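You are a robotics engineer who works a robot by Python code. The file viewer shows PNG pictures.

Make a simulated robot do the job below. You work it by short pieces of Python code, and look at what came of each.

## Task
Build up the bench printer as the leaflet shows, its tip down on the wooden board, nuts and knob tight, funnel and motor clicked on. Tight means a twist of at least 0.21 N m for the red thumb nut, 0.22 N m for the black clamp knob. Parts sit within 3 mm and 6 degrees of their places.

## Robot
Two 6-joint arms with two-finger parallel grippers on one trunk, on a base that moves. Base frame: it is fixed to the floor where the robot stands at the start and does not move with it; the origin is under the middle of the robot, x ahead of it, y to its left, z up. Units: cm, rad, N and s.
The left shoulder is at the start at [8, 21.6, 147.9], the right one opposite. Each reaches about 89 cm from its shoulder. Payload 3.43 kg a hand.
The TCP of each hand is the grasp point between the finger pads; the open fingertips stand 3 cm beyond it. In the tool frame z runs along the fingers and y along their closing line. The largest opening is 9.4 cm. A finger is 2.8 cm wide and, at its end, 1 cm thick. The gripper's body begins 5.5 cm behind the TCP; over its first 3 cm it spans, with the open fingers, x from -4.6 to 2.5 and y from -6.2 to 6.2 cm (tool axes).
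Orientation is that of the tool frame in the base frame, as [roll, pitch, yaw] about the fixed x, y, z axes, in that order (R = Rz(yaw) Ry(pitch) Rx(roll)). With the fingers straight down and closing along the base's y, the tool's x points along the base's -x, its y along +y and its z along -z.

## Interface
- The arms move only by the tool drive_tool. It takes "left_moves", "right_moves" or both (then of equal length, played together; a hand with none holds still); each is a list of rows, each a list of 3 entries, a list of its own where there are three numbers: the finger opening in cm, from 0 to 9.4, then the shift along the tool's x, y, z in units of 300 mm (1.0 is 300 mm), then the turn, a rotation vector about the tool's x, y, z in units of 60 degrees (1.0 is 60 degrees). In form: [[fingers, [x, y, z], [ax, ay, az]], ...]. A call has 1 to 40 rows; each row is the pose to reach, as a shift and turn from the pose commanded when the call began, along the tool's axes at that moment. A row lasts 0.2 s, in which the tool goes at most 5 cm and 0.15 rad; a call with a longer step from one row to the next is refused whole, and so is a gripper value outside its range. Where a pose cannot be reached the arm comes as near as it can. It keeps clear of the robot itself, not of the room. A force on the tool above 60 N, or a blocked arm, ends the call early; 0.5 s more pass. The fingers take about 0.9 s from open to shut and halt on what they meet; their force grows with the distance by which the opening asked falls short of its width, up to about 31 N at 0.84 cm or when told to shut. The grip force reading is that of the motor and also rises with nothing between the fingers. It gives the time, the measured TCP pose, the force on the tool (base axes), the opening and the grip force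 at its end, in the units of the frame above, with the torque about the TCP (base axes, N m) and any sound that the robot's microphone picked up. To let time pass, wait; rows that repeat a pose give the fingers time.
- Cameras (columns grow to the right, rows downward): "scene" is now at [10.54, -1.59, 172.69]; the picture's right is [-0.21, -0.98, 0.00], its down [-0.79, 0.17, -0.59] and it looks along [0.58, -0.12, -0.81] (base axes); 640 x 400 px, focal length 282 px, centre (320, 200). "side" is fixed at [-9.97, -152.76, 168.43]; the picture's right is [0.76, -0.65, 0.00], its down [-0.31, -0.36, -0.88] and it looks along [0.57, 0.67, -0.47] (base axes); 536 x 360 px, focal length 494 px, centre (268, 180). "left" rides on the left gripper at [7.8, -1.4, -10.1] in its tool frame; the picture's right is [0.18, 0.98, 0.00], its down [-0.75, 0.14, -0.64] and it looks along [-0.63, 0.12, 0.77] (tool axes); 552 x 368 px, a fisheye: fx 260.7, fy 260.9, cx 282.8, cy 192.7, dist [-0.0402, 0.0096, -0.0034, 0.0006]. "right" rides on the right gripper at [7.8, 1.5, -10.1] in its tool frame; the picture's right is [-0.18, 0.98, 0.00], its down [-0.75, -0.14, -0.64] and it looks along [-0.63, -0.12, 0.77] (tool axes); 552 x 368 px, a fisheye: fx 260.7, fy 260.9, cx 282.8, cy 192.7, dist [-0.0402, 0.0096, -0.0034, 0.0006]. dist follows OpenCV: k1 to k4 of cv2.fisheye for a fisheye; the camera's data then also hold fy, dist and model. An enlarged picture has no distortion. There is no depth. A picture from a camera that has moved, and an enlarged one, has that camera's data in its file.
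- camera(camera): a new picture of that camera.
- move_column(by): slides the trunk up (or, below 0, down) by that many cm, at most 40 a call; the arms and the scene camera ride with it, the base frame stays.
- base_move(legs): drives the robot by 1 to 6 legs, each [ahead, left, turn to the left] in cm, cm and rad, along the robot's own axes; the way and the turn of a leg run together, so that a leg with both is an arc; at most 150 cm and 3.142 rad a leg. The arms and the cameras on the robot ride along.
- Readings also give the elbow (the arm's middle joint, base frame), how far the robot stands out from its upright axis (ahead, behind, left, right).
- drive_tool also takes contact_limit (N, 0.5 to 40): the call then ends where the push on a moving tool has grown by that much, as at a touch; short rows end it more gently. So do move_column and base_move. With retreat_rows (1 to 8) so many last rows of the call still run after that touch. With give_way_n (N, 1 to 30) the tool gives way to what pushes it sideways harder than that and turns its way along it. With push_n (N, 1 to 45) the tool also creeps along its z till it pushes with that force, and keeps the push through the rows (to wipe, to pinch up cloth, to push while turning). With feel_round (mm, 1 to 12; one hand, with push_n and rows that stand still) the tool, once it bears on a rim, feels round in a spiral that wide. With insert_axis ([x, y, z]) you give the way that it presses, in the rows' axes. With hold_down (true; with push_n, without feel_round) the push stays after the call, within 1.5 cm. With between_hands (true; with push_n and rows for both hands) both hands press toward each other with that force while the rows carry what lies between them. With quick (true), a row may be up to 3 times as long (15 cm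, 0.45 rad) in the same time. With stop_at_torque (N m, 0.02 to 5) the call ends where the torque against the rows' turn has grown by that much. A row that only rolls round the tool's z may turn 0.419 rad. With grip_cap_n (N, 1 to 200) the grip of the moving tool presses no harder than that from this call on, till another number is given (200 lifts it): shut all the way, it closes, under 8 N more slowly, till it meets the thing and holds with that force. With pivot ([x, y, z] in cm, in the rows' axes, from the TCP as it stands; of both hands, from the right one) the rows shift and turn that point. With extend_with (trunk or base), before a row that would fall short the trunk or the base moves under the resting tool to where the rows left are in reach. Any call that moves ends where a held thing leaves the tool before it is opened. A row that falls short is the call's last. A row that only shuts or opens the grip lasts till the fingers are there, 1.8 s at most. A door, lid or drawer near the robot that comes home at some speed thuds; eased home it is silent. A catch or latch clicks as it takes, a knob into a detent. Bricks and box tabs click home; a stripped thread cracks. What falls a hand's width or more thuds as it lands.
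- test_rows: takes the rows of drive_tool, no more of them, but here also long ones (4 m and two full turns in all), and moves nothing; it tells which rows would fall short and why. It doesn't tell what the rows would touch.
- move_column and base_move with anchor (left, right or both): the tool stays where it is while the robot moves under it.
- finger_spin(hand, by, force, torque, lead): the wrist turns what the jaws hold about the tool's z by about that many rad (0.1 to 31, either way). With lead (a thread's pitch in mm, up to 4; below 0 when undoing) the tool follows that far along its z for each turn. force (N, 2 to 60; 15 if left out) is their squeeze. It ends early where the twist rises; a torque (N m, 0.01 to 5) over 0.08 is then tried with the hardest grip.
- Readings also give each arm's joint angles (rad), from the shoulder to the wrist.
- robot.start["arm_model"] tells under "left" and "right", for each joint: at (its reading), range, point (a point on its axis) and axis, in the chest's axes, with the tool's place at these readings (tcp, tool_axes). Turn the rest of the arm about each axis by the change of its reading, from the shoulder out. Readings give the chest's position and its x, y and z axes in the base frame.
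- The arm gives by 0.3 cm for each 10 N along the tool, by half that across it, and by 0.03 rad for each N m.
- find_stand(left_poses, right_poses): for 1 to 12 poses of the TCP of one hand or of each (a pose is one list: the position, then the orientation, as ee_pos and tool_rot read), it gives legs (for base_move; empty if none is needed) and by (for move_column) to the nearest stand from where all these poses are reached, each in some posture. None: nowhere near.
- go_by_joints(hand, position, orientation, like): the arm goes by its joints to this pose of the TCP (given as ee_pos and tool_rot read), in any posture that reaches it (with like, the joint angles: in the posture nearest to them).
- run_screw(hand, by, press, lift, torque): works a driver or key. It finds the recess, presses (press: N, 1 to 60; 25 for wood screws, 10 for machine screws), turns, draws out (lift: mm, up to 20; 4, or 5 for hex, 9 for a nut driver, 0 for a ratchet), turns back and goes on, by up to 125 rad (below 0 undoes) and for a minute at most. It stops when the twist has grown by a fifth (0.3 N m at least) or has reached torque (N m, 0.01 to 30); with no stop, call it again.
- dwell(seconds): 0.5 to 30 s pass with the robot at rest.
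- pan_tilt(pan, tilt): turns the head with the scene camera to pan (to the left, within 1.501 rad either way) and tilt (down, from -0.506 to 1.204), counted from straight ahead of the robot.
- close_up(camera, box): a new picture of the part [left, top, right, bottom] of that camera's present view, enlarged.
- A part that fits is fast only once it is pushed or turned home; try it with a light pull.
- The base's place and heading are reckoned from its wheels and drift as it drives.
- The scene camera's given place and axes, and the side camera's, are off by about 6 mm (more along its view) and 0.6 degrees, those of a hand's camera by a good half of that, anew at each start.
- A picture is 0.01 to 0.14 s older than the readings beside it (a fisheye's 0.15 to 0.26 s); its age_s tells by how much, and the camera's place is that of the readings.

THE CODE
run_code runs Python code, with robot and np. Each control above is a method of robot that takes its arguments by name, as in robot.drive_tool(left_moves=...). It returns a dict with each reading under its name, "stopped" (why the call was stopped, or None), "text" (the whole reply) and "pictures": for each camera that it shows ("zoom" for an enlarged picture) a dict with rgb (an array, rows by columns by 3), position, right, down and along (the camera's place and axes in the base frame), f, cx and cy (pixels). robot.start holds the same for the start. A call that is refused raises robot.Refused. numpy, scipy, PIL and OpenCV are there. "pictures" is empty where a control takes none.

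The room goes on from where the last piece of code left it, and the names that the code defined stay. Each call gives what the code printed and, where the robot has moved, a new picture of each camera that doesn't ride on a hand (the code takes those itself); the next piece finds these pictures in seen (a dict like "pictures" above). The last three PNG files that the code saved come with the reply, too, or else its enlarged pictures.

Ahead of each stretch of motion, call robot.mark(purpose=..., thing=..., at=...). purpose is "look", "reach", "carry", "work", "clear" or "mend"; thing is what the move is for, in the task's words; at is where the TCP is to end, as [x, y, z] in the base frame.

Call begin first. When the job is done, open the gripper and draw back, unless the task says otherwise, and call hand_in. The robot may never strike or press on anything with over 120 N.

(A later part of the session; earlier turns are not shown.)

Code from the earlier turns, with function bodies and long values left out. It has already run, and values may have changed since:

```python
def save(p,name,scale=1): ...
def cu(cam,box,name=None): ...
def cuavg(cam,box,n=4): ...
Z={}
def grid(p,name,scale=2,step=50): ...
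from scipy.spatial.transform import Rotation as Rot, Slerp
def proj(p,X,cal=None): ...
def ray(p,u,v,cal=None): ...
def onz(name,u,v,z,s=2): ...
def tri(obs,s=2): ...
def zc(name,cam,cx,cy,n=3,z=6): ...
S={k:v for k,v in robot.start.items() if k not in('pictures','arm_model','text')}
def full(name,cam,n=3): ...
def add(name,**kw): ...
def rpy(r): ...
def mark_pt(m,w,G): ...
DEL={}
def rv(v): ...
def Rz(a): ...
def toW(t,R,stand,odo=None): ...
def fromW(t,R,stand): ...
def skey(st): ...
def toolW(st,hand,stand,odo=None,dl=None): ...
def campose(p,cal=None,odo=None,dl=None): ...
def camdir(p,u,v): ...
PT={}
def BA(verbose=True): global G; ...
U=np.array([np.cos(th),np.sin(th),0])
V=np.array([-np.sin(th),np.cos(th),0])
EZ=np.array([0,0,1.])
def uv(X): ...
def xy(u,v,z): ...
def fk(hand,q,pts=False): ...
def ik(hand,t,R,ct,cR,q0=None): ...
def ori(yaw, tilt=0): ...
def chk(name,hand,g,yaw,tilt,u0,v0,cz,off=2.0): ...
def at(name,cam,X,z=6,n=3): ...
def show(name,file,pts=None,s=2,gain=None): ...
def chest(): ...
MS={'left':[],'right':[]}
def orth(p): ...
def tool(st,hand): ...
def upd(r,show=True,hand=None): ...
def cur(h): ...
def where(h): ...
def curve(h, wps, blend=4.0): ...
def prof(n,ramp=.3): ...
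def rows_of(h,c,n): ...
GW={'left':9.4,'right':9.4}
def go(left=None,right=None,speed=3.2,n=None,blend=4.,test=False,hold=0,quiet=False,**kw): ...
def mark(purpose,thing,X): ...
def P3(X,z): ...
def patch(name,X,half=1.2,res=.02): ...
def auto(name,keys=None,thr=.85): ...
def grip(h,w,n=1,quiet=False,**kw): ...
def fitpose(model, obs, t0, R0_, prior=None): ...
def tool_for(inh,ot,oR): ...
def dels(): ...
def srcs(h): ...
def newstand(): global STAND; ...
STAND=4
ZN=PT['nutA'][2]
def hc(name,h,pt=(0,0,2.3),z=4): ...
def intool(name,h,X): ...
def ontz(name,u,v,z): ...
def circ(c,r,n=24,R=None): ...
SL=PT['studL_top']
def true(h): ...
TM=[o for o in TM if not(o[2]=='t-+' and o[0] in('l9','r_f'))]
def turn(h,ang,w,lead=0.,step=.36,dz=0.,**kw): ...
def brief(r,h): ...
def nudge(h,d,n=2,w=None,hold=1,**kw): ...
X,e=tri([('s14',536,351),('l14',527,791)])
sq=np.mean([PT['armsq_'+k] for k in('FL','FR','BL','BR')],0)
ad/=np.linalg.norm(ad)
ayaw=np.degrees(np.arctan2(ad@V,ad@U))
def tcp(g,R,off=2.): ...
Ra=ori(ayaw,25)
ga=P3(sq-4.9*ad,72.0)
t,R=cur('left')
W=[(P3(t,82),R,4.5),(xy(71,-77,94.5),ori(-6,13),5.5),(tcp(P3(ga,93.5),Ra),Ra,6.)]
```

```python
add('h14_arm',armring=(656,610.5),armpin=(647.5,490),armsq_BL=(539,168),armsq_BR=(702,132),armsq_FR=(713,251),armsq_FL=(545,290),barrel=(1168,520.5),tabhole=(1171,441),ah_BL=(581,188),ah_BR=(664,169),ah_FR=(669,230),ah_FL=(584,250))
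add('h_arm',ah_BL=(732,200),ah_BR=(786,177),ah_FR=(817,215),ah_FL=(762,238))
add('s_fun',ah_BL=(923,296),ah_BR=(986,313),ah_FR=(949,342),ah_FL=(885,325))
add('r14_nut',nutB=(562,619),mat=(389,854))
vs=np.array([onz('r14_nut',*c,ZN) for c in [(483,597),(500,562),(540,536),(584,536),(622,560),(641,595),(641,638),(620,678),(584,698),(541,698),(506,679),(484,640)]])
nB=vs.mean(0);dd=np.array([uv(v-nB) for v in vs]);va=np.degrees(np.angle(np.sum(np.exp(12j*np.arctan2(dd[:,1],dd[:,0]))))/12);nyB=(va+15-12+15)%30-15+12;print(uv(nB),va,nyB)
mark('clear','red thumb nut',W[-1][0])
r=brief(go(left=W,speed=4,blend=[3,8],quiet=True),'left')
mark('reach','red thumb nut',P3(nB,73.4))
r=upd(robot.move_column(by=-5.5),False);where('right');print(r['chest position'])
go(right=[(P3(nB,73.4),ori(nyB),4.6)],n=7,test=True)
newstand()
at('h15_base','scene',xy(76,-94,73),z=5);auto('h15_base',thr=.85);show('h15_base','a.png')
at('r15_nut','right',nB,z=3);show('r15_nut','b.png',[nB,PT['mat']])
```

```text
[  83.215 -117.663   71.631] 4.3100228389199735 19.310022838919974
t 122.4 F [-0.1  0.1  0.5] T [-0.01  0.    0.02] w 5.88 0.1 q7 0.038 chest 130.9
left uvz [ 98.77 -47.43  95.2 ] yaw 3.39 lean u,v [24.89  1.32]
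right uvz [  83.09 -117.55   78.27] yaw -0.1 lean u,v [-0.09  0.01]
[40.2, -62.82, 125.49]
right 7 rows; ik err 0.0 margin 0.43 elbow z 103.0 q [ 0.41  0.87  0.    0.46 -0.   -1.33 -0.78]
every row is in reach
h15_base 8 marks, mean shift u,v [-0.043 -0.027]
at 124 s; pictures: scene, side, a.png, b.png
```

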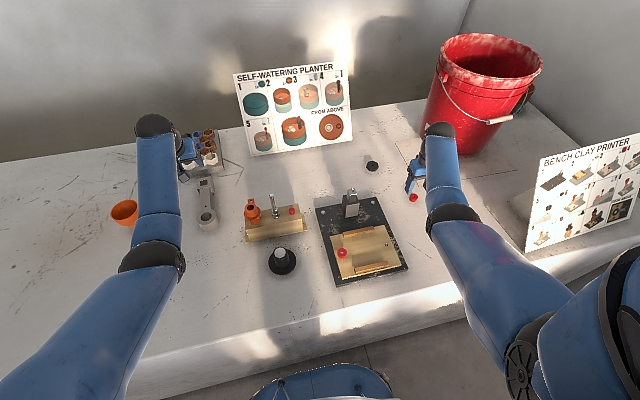

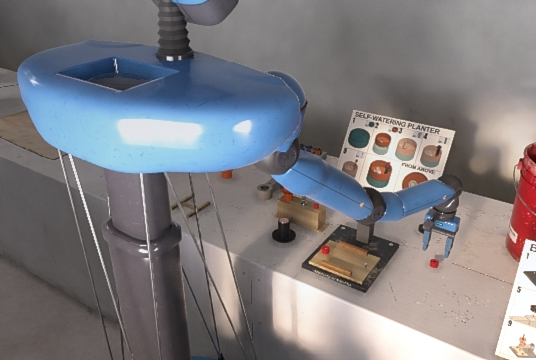

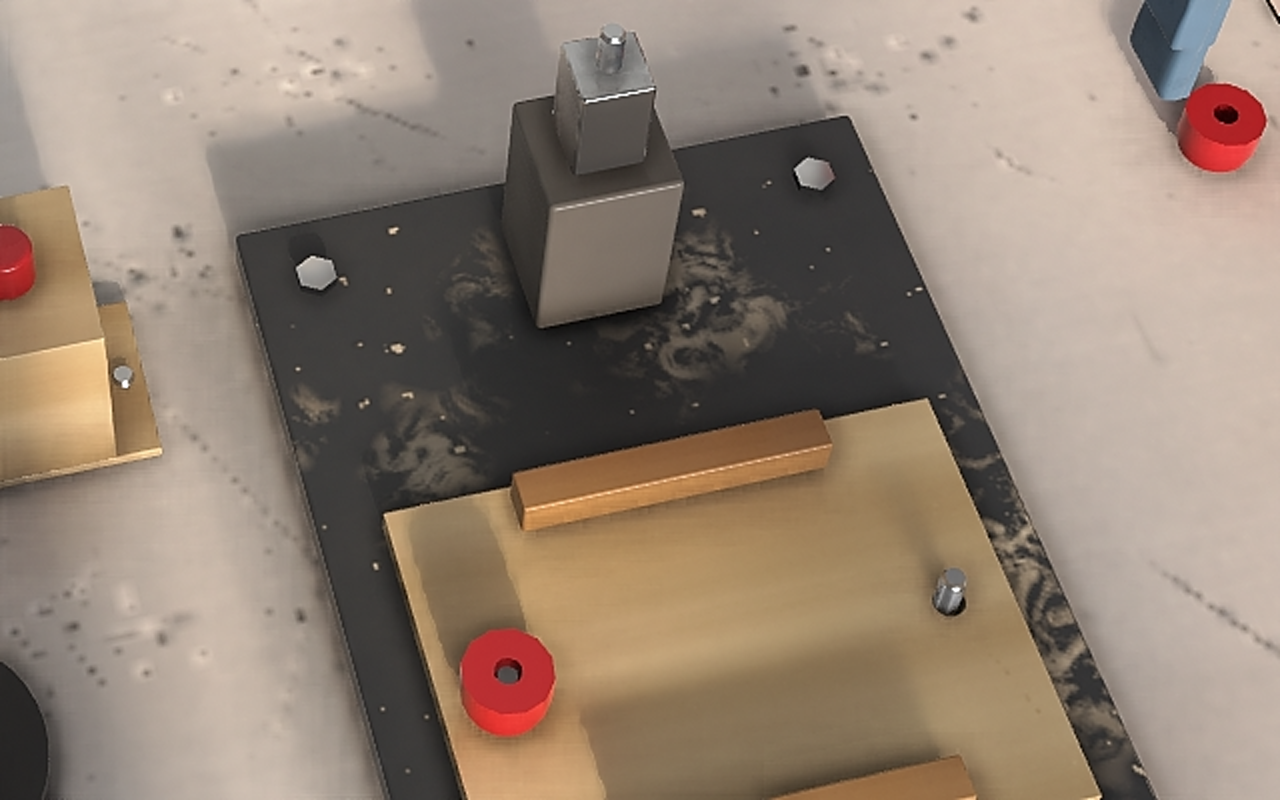

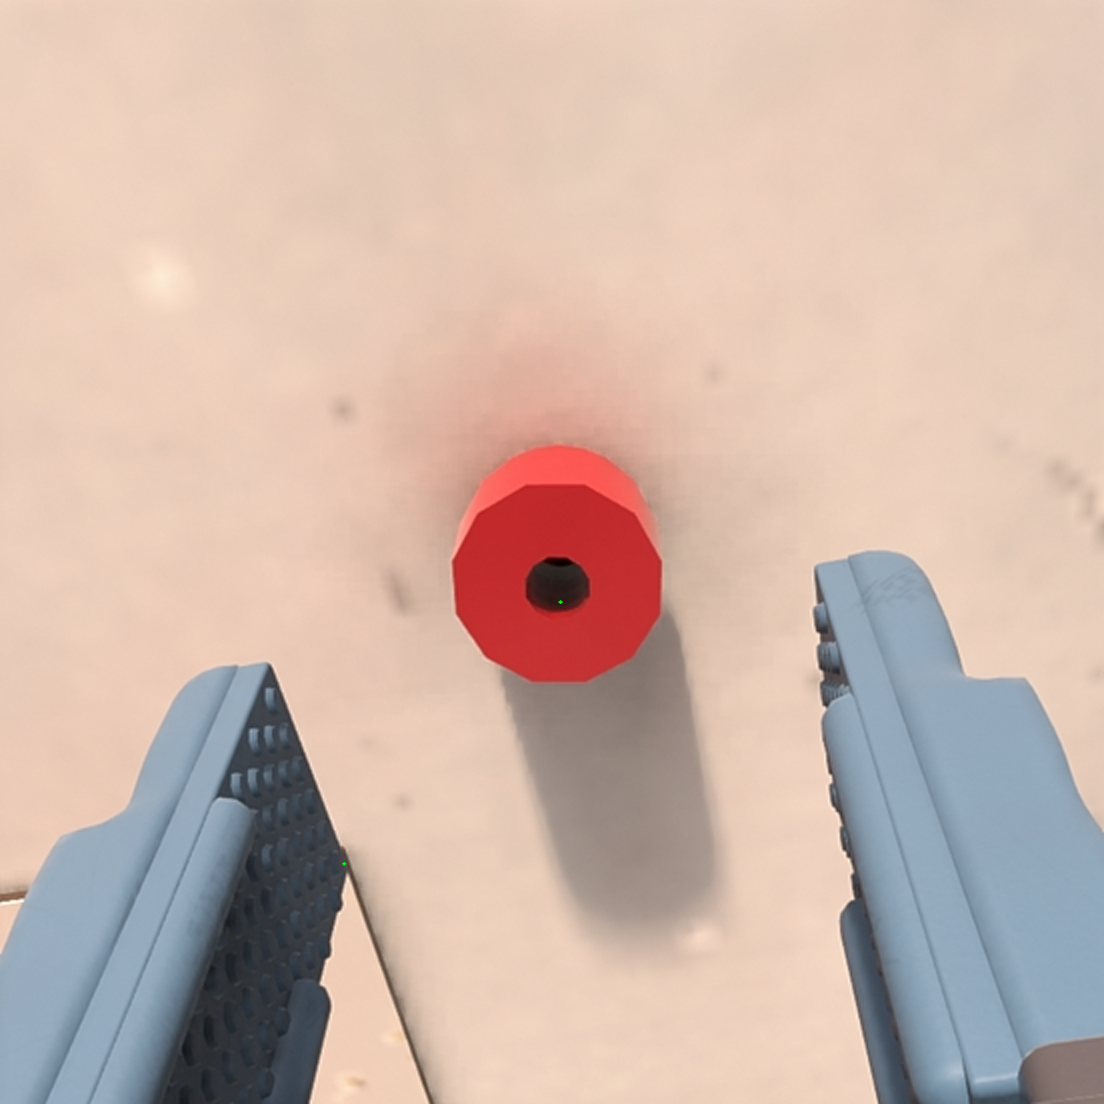

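```python
add('h15_base',boltL=(316,271),boltR=(814,172),post_top=(613,33),studR_top=(955,577),nutB=(1226,114),sp_FL=(583,103),sp_FR=(656,88),sh_FL=(551,209),sh_FR=(684,182),B_BL=(384,514),B_BR=(928,398))
add('r15_nut',nutB=(557.5,587))
BA(False)
def fkpose(st,h):
    a,B=fk(h,st[h+'_joint angles']);C=np.array(st['chest axes']).T;U_,_,Vt=np.linalg.svd(C@B);return C@a+st['chest position'],U_@Vt
seenk=set()
for n,p in Z.items():
    st=p['state'];k=skey(st)
    if k in seenk: continue
    seenk.add(k)
    for h in MS:
        f,fR=fkpose(st,h);t,R=tool(st,h);d=DEL.get((k,h))
        print(k,h[0],'ee',uv(st[h+'_ee_pos']-f).round(2),'best',uv(t-f).round(2),(Rot.from_matrix(R@fR.T).as_rotvec()*1000).round(1),'' if d is None else ('BA',uv(t+d[:3]-f).round(2)))
```

```text
rms 0.49312792425834673 bad [('s2_rg', 't++', np.float64(3.5))]
odo 1 [-0.575  0.466] -0.0078 [0.059 0.058 0.001]
odo 2 [-0.577  0.54 ] -0.0062 [0.06  0.06  0.001]
odo 3 [-0.478  0.519] -0.0074 [0.059 0.056 0.001]
odo 4 [-0.642  0.524] -0.0072 [0.066 0.066 0.001]
odo 5 [-0.69   0.596] -0.0069 [0.062 0.067 0.002]
odo 6 [-0.653  0.524] -0.0081 [0.063 0.064 0.001]
odo 7 [-0.519  0.525] -0.0067 [0.085 0.084 0.002]
0.0 l ee [ 0.04 -0.17  0.03] best [ 0.04 -0.17  0.03] [ 0.2 -1.9 -0.6] ('BA', array([ 0.02, -0.13,  0.02]))
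0.0 r ee [ 0.01 -0.02  0.1 ] best [ 0.01 -0.02  0.1 ] [ 0.3 -0.9 -0.4] ('BA', array([ 0.02, -0.06,  0.09]))
22.0 l ee [-0.01  0.04 -0.23] best [-0.06 -0.02 -0.19] [ 0.   0.1 -1.1] 
22.0 r ee [ 0.03 -0.01 -0.11] best [-0.02 -0.03 -0.07] [-0.9 -2.1  0.5] ('BA', array([-0.  , -0.04, -0.06]))
1.0 l ee [ 0.07  0.01 -0.08] best [ 0.07  0.01 -0.08] [ 1.6 -1.6  1.9] ('BA', array([ 0.06,  0.01, -0.07]))
1.0 r ee [ 0.08  0.09 -0.02] best [ 0.08  0.09 -0.02] [-0.4 -2.1  1.1] ('BA', array([ 0.1 ,  0.11, -0.02]))
2.0 l ee [ 0.13  0.04 -0.  ] best [ 0.13  0.04 -0.  ] [1.4 2.3 1.2] ('BA', array([ 0.11,  0.05, -0.01]))
2.0 r ee [-0.04  0.02 -0.06] best [-0.04  0.02 -0.06] [0.8 1.1 0.4] ('BA', array([-0.03,  0.02, -0.08]))
4.0 l ee [-0.12  0.06 -0.11] best [-0.11  0.02 -0.06] [-1.1  0.1 -0. ] ('BA', array([-0.09, -0.01, -0.09]))
4.0 r ee [ 0.05  0.01 -0.08] best [-0.06  0.01 -0.08] [-0.  -0.3  0.5] ('BA', array([-0.05,  0.02, -0.08]))
6.0 l ee [-0.03  0.02 -0.22] best [ 0.01  0.03 -0.21] [ 0.3 -0.4  0.3] 
6.0 r ee [ 0.05  0.01 -0.05] best [ 0.05  0.01 -0.05] [-0.1 -0.8  0.7] 
7.0 l ee [-0.07  0.01 -0.13] best [-0.1   0.05 -0.15] [-1.2  1.3  1.7] 
7.0 r ee [ 0.06  0.   -0.04] best [ 0.06  0.   -0.04] [ 0.2 -0.9  0.7] 
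8.0 l ee [-0.06 -0.16 -0.06] best [-0.09 -0.13 -0.06] [ 0.6 -0.1 -1.1] ('BA', array([-0.05, -0.13,  0.01]))
8.0 r ee [ 0.    0.09 -0.09] best [ 0.    0.09 -0.09] [ 0.  -1.   0.7] 
9.0 l ee [-0.02 -0.08 -0.05] best [-0.03 -0.03 -0.05] [-0.1  1.4  0.1] ('BA', array([-0.08, -0.03, -0.09]))
9.0 r ee [ 0.    0.09 -0.1 ] best [ 0.    0.09 -0.1 ] [ 0.  -1.   0.6] 
11.0 l ee [ 0.08 -0.19 -0.22] best [ 0.08 -0.18 -0.17] [-1.  -0.7 -0.5] ('BA', array([ 0.05, -0.12, -0.16]))
11.0 r ee [ 0.07  0.12 -0.09] best [ 0.07  0.12 -0.09] [-0.1 -0.9  0.7] 
12.0 l ee [ 0.08 -0.   -0.11] best [ 0.04 -0.01 -0.12] [0.9 0.2 1.5] ('BA', array([ 0.05, -0.05, -0.13]))
12.0 r ee [ 0.05  0.12 -0.1 ] best [ 0.05  0.12 -0.1 ] [-0.  -0.8  0.7] 
13.0 l ee [ 0.06  0.05 -0.17] best [ 0.05 -0.07 -0.18] [-0.2  2.   0. ] 
13.0 r ee [ 0.07  0.12 -0.1 ] best [ 0.07  0.12 -0.1 ] [ 0.1 -0.9  0.7] 
15.0 l ee [ 0.03 -0.04 -0.18] best [ 0.01  0.02 -0.17] [0.7 1.1 0.3] ('BA', array([-0.  ,  0.01, -0.15]))
15.0 r ee [ 0.07  0.12 -0.09] best [ 0.07  0.12 -0.09] [-0.1 -0.9  0.7] 
16.0 l ee [-0.01 -0.13 -0.06] best [ 0.   -0.15 -0.07] [-1.1 -0.9 -1.1] ('BA', array([-0.01, -0.13, -0.07]))
16.0 r ee [ 0.07  0.13 -0.1 ] best [ 0.07  0.13 -0.1 ] [-0.  -0.8  0.7] 
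17.0 l ee [-0.   -0.07  0.04] best [-0.04 -0.07 -0.02] [-0.1 -1.1 -2. ] 
17.0 r ee [ 0.16 -0.11 -0.11] best [ 0.16 -0.11 -0.11] [ 0.3 -0.1  0.5] 
19.0 l ee [-0.02  0.01 -0.05] best [-0.   -0.06 -0.1 ] [ 1.   2.5 -3. ] 
19.0 r ee [ 0.08  0.06 -0.07] best [ 0.08  0.06 -0.07] [-0.1 -1.   0.7] ('BA', array([ 0.09,  0.05, -0.07]))
at 124 s; pictures: none, as the robot has not moved
```

```python
def cur(h): return toolW(S,h,STAND)
nB=onz('r15_nut',557.5,587,PT['nutB'][2]);print(uv(nB),uv(PT['nutB']));where('right')
r=brief(go(right=[(P3(nB,73.4),ori(nyB),4.6)],n=7,hold=1,quiet=True),'right')
hc('r16','right');t,R=cur('right');show('r16','a.png',np.vstack([circ(P3(t,ZN),.4,8),circ(P3(t,ZN),1.38)]))
```

```text
[  83.178 -117.679   71.635] [  83.185 -117.681   71.635]
right uvz [  83.25 -117.57   78.28] yaw -0.07 lean u,v [-0.09  0.01]
t 126.5 F [-0.6  0.1 -0.1] T [0.01 0.02 0.02] w 4.48 0.0 q7 -0.778 chest 125.49
right uvz [  83.28 -117.52   73.32] yaw 19.59 lean u,v [-0.16  0.11]
at 127 s; pictures: scene, side, a.png
```

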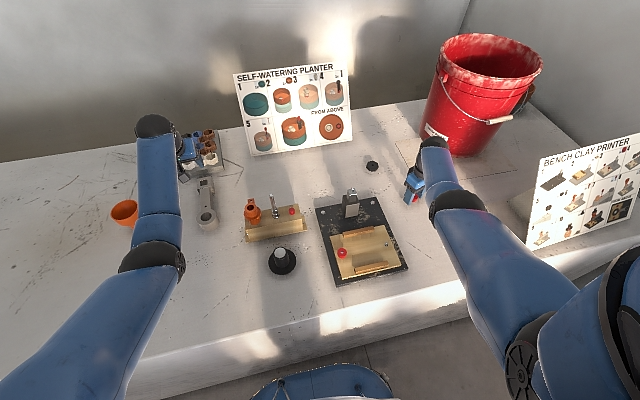

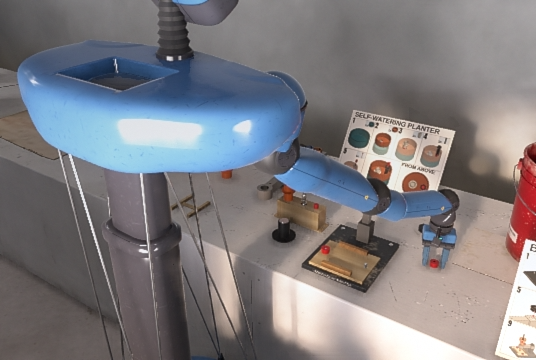

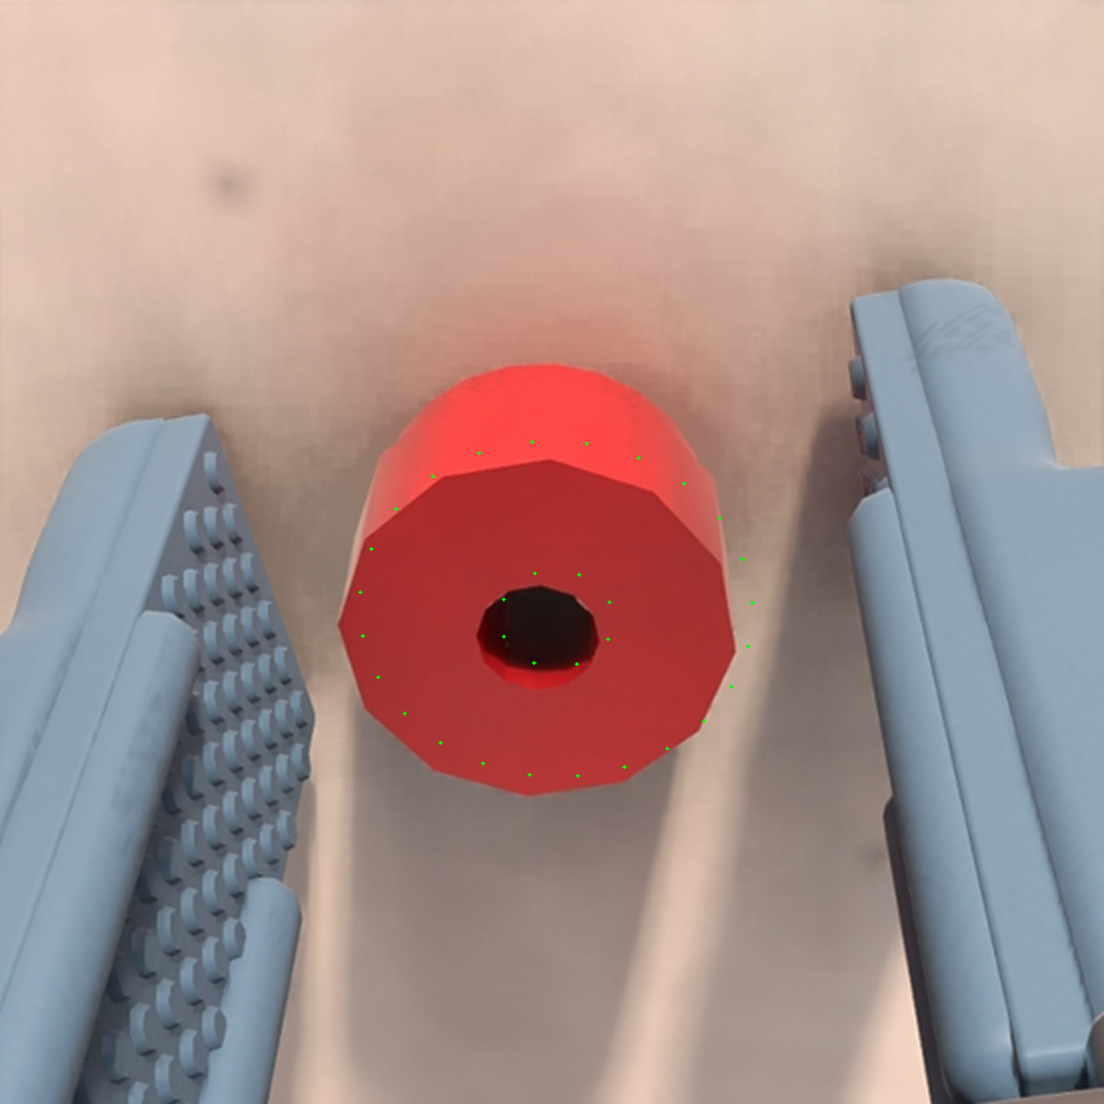

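```python
NM={i:np.array([1.39*np.cos(i*np.pi/6),1.39*np.sin(i*np.pi/6),0]) for i in range(12)}
pv=[(338,624),(364,540),(442,477),(548,460),(653,491),(720,561),(736,651),(700,730),(623,782),(528,796),(435,771),(364,709)]
P=np.array([ontz('r16',*c,1.7) for c in pv]);c=P.mean(0);print(c,np.linalg.norm(P-c,axis=1).mean())
t,R=cur('right');d=uv(R@[c[0],c[1],0])
r=nudge('right',(d[0],d[1],.03),n=2,w=3.6,hold=0);upd(r,False,'right')
r=brief(grip('right',0,quiet=True),'right')
hc('r17','right');t,R=cur('right');show('r17','a.png',np.vstack([circ(t+R@[0,0,1.73],.4,8),circ(t+R@[0,0,1.73],1.38)]))
SR=PT['studR_top']
W=[(P3(t,78.6),R,0),(P3(SR,78.6),ori(nyB),0),(P3(SR,77.7),ori(nyB),0)]
go(right=W,test=True,blend=[3,1.5],n=16)
```

```text
[-0.138 -0.168  1.7  ] 1.4164134873714689
t 128.3 F [-0.1 -0.5 -0.1] T [ 0.01  0.03 -0.01] w 2.59 31.0 q7 -0.778 chest 125.49
right uvz [  83.5  -117.54   73.38] yaw 19.52 lean u,v [-0.29  0.12]
right 16 rows; ik err 0.0 margin 0.04 elbow z 90.0 q [ 0.2   0.13  0.    1.81  0.   -1.94 -0.57]
every row is in reach
at 128 s; pictures: scene, side, a.png
```

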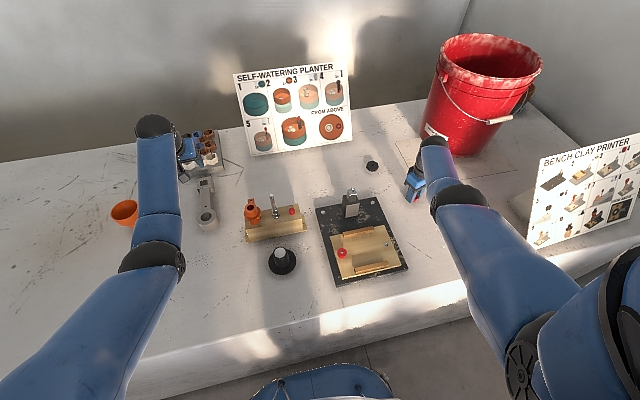

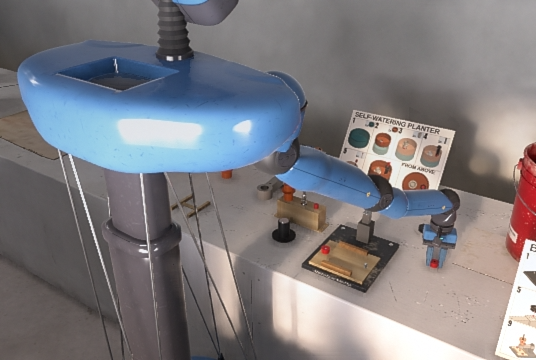

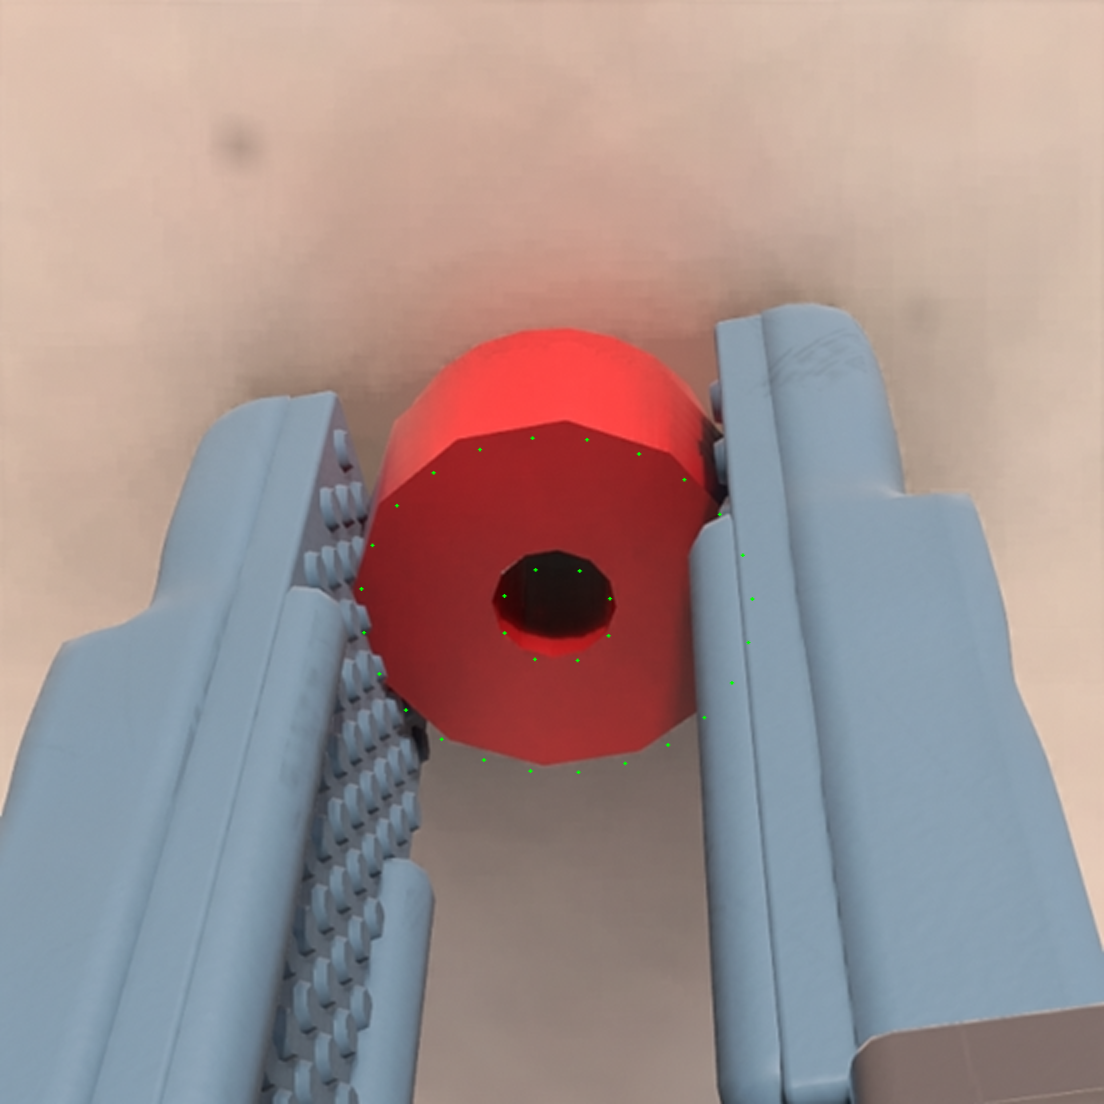

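```python
cN=ontz('r17',554,603.5,1.73);print(cN)
Rn=ori(nyB);tn=SR-Rn@[cN[0],cN[1],0]
mark('carry','red thumb nut',P3(tn,77.2))
W=[(P3(t,78.6),R,0),(P3(tn,78.7),Rn,0),(P3(tn,77.8),Rn,0)]
r=brief(go(right=W,blend=[3,1.5],n=16,hold=2,quiet=True),'right')
newstand()
at('h18_base','scene',xy(76,-91,73),z=5);auto('h18_base',thr=.85);show('h18_base','c.png')
hc('r18','right',(1.5,0,4),z=2.5);auto('r18',thr=.9);t,R=cur('right');show('r18','a.png',np.vstack([circ(t+R@cN,.4,8),circ(P3(SR,72.4),.4,12),PT['B_FR'],PT['B_BR']]))
at('s18','side',SR+[0,0,2],z=6);show('s18','b.png',[t+R@cN])
```

```text
[0.104 0.    1.73 ]
t 132.0 F [ 0.3  0.6 -0.5] T [-0.03 -0.   -0.02] w 2.59 30.8 q7 -0.562 chest 125.49
right uvz [  67.53 -101.18   77.61] yaw 19.09 lean u,v [ 0.09 -0.06]
h18_base 7 marks, mean shift u,v [ 0.086 -0.029]
r18 0 marks, mean shift u,v None
at 132 s; pictures: scene, side, c.png, a.png, b.png
```

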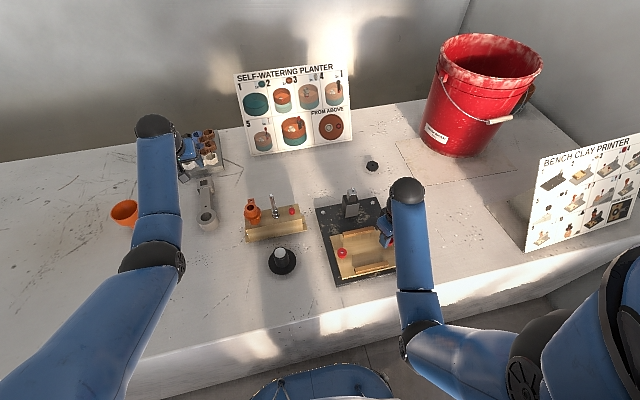

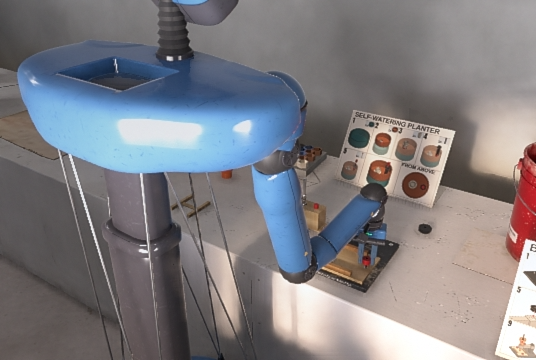

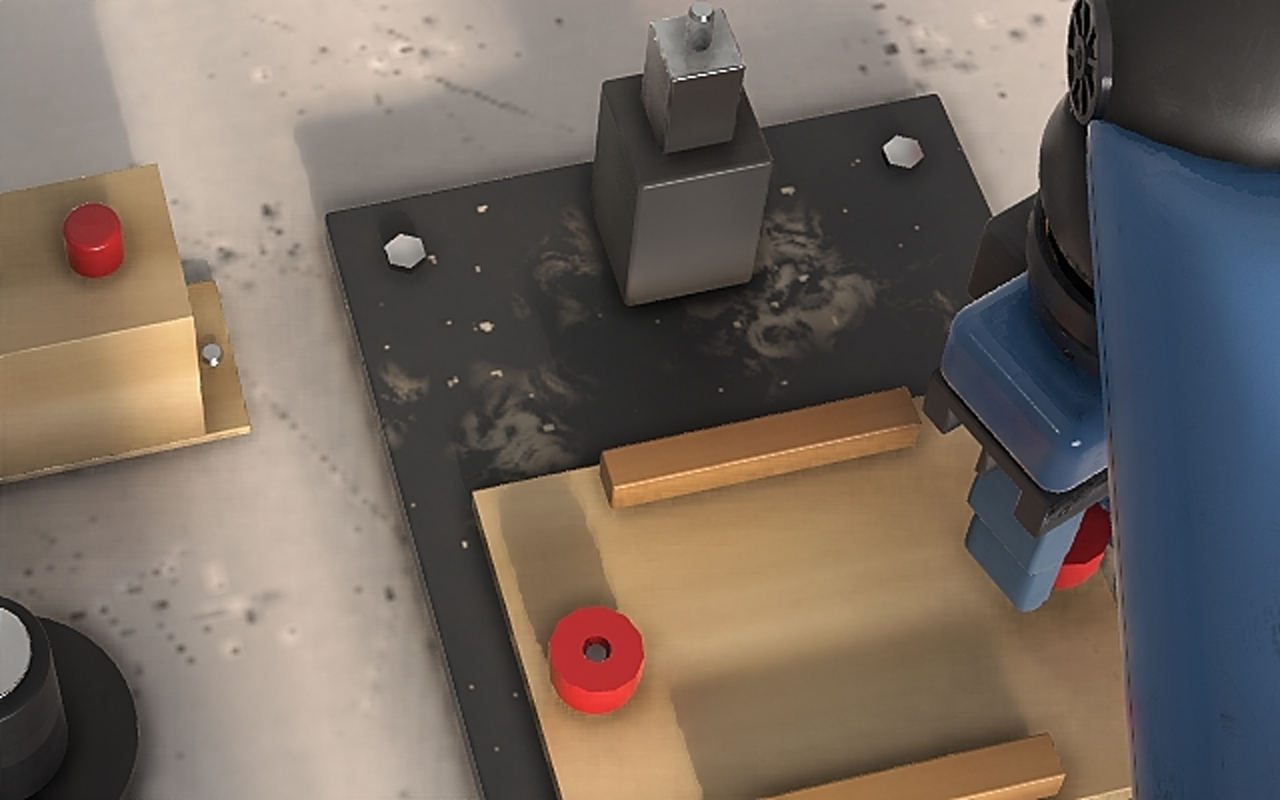

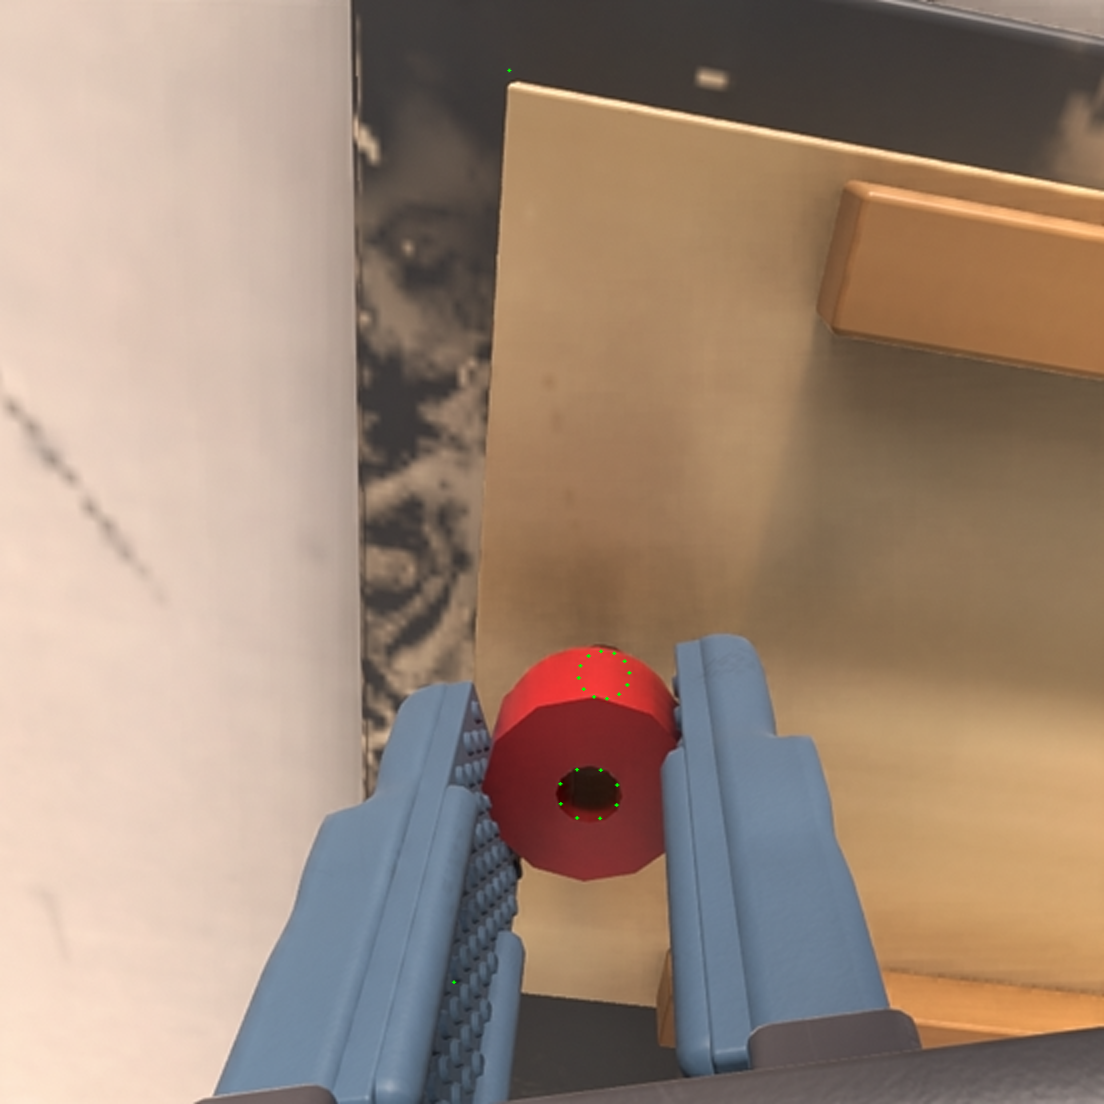

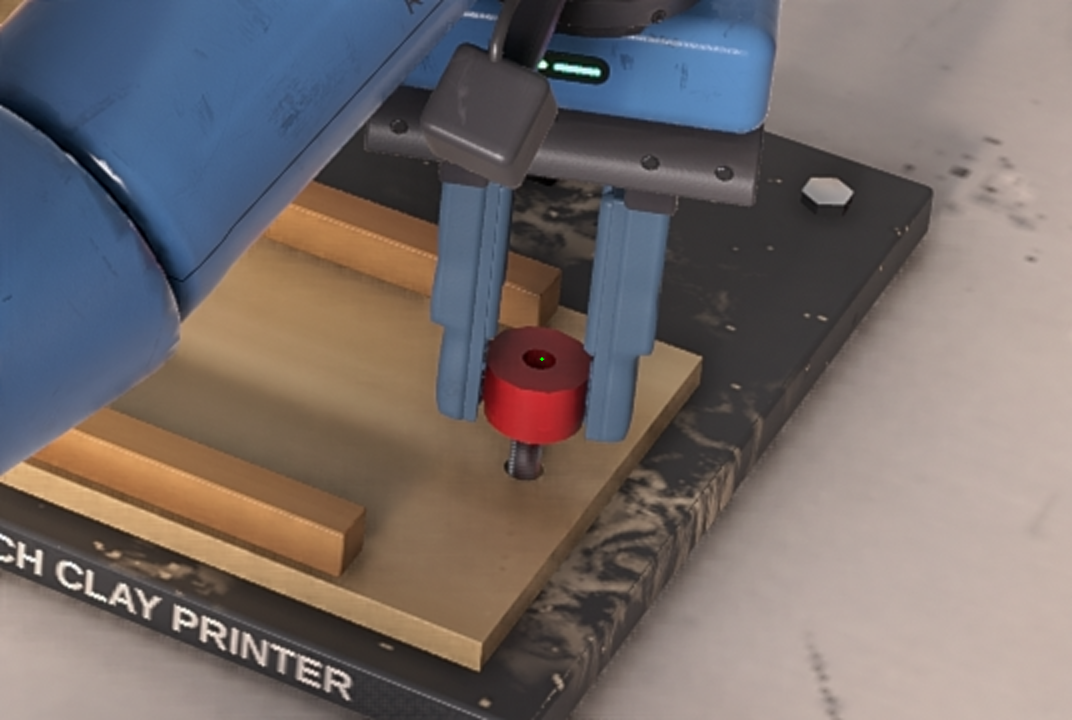

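```python
add('r18',B_FR=(508,88),k7=(711,78));add('h18_base',boltL=(405,249),boltR=(903,149))
TM+=[('s18','right','s+1',399,125),('s18','right','s-2',650,162),('s18','right','s-1',724,173)]
BA(False);dels()
t,R=cur('right');off=uv(t+R@[cN[0],cN[1],3.42]-PT['studR_top']);print(off);where('right')
X,e=tri([('s18',539,359),('r18',589,794.5)]);print(uv(X-PT['studR_top']),e,intool('r18','right',X))
```

```text
rms 0.4892801207909138 bad [('s2_rg', 't++', np.float64(3.5))]
odo 1 [-0.571  0.466] -0.0078 [0.059 0.058 0.001]
odo 2 [-0.573  0.539] -0.0062 [0.06  0.06  0.001]
odo 3 [-0.477  0.519] -0.0074 [0.059 0.055 0.001]
odo 4 [-0.641  0.523] -0.0072 [0.066 0.066 0.001]
odo 5 [-0.69   0.592] -0.007 [0.062 0.067 0.002]
odo 6 [-0.651  0.523] -0.0081 [0.063 0.064 0.001]
odo 7 [-0.518  0.525] -0.0067 [0.084 0.084 0.002]
odo 8 [-0.617  0.527] -0.0077 [0.08  0.073 0.002]
(29.0, 'right') [-0.005 -0.003  0.025] [-0.169  0.02   0.039]
(29.0, 'scene') [ 0.005  0.003 -0.001] [ 0.208 -0.04   0.06 ]
[-0.093 -0.132  0.433]
right uvz [  67.41 -101.16   77.63] yaw 19.04 lean u,v [ 0.09 -0.07]
[-0.141 -0.132  2.196] 0.0007073345656776411 [0.148 0.013 1.657]
at 132 s; pictures: none, as the robot has not moved
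```

```python
cN=np.array([.125,.005,1.7])
t2=t+xy(.11,.13,0)
r=brief(go(right=[(t2-.1*EZ,R,0),(t2-1.25*EZ,R,0)],n=10,blend=.05,contact_limit=5,quiet=True),'right')
at('s19','side',SR+[0,0,2],z=6);t,R=cur('right');show('s19','b.png',[t+R@cN])
```

```text
t 134.2 F [-0.7  0.4  0.1] T [-0.01 -0.01  0.03] w 2.59 31.1 q7 -0.559 chest 125.49
right uvz [  67.69 -100.88   76.39] yaw 19.08 lean u,v [ 0.14 -0.05]
at 134 s; pictures: scene, side, b.png
```

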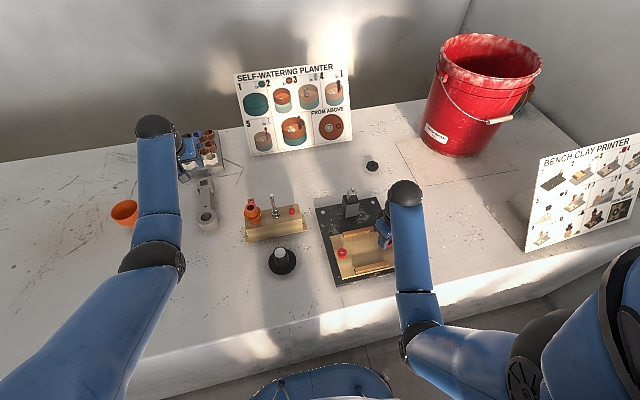

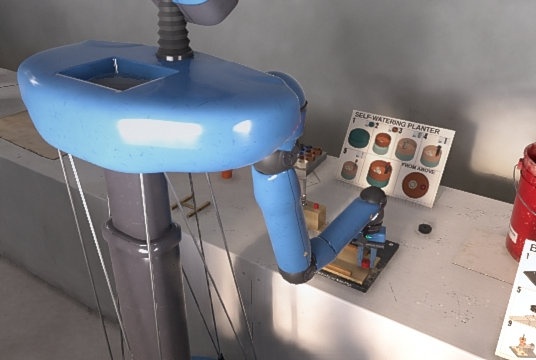

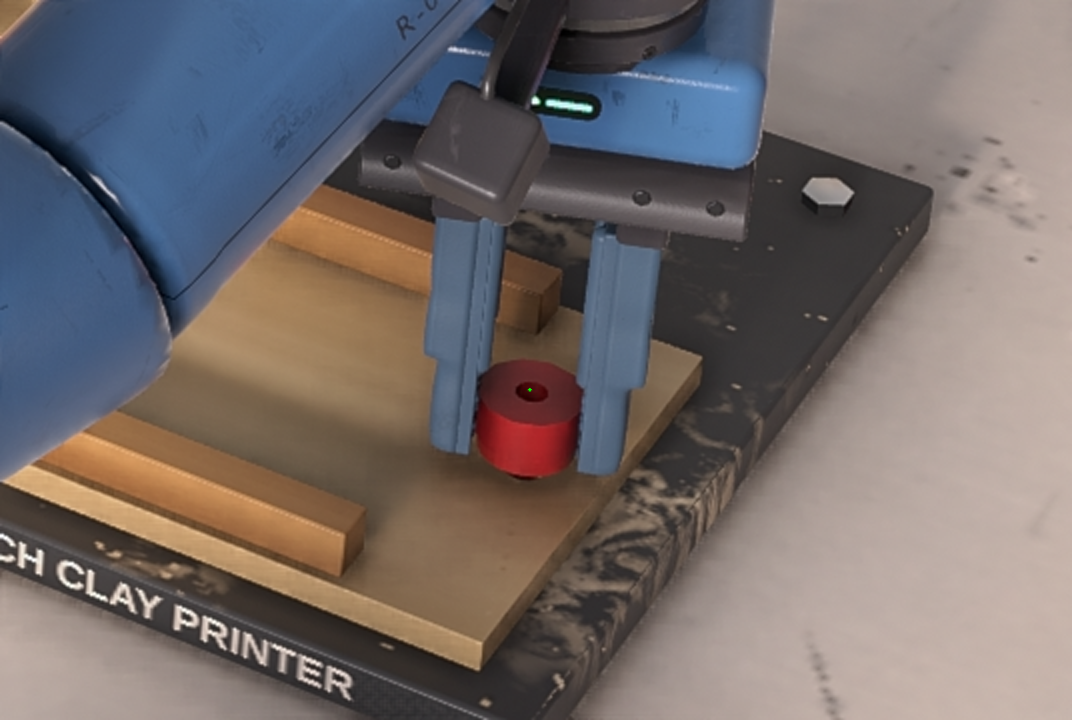

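```python
mark('work','red thumb nut',P3(SR,75.9))
r=brief(turn('right',3.3,0,lead=1.25,push_n=4,stop_at_torque=.15,pivot=[.11,0,0]),'right')
hc('r20','right',(1.5,0,4),z=2.5);t,R=cur('right');show('r20','a.png',np.vstack([circ(t+R@cN,.4,8),PT['B_FR'],PT['B_BR']]))
at('s20','side',SR+[0,0,2],z=6);show('s20','b.png',[t+R@cN])
```

```text
note: camera and TCP readings differ [ 0.092 -0.257  0.022]
t 137.1 F [-0.8 -1.   3.7] T [-0.01  0.    0.02] w 2.52 30.6 q7 2.738 chest 125.49
right uvz [  67.35 -101.13   76.21] yaw -170.05 lean u,v [ 0.11 -0.06]
at 137 s; pictures: scene, side, a.png, b.png
```

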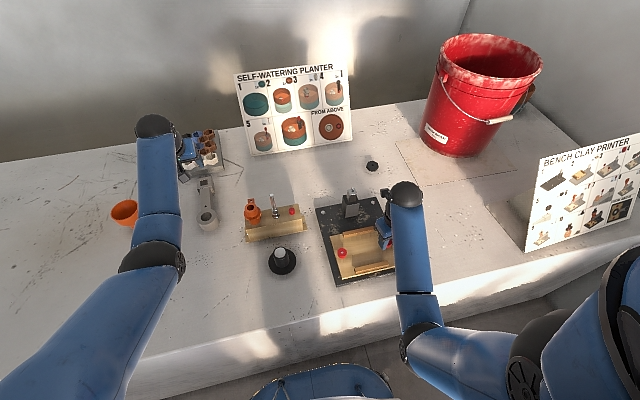

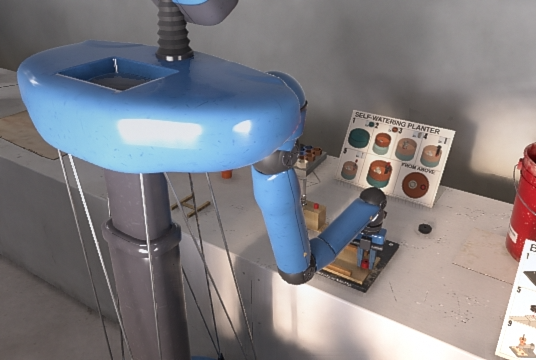

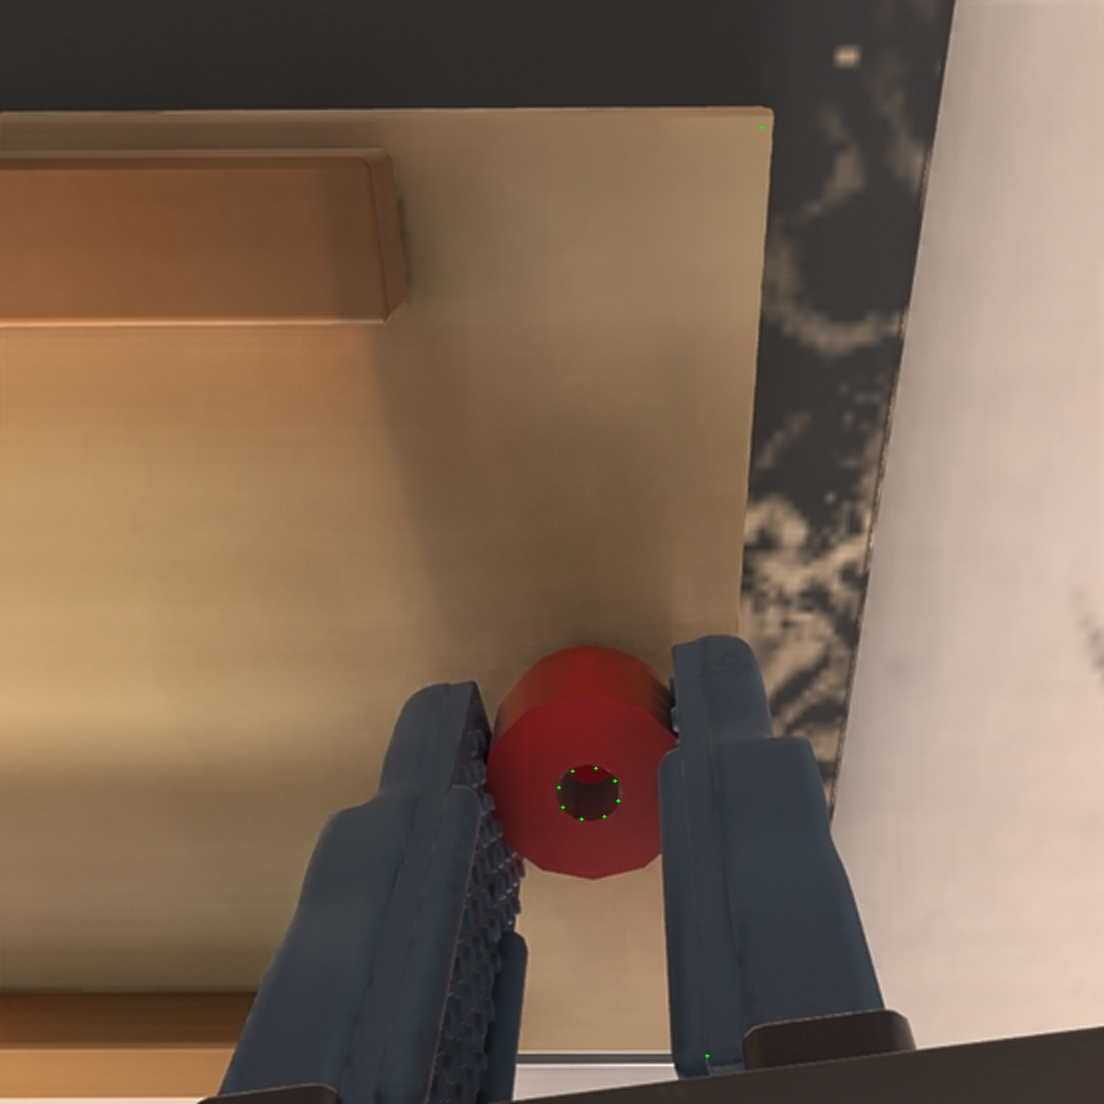

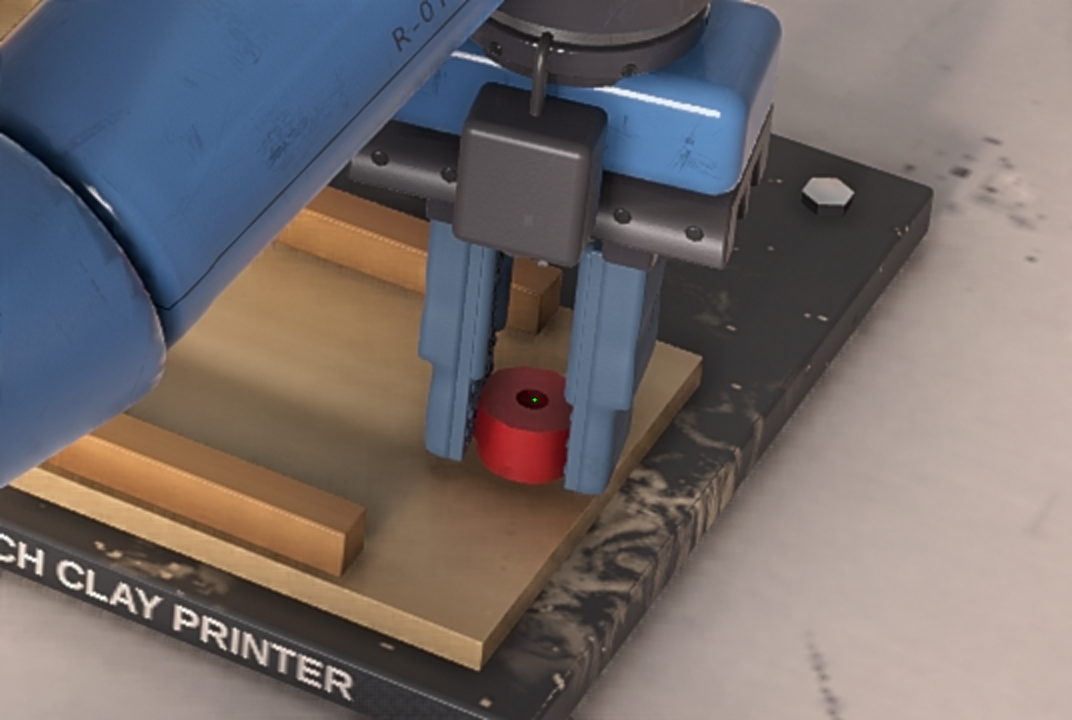

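```python
rows=[[3.7,[0,0,0],[0,0,0]]]+[[3.7,[.115*a/30,0,-.1*a/30],[0,0,float(-2.6*a/(np.pi/3))]] for a in prof(9,.2)]
r=robot.drive_tool(right_moves=rows);GW['right']=3.7;brief(r,'right')
r=brief(robot.finger_spin(hand='right',by=31,force=15,torque=.32,lead=1.25),'right');GW['right']=r['right_gripper_width']
hc('r21','right',(1.5,0,4),z=2.5);t,R=cur('right');show('r21','a.png',np.vstack([circ(P3(SR,74.12),.4,8),PT['B_FR'],PT['B_BR']]))
at('s21','side',SR+[0,0,2],z=6);show('s21','b.png',[P3(SR,74.12)])
at('h21_knob','scene',PT['knob'],z=6);show('h21_knob','c.png',[PT['knob']])
```

```text
t 139.7 F [ 0.1  0.1 -0.9] T [0.02 0.   0.  ] w 3.7 0.1 q7 0.138 chest 125.49
right uvz [  67.53 -101.07   76.13] yaw -20.96 lean u,v [ 0.25 -0.08]
t 199.6 F [ 0.6 -0.3 -0.4] T [0.02 0.03 0.02] w 4.24 0.0 q7 -0.136 chest 125.48
right uvz [  67.53 -101.09   75.7 ] yaw -5.23 lean u,v [ 1.18 -0.37]
  > fingers rolled: 22.742
  > strokes: 10
  > stopped: the twist at the wrist rose to the torque asked for
at 200 s; pictures: scene, side, a.png, b.png, c.png
```

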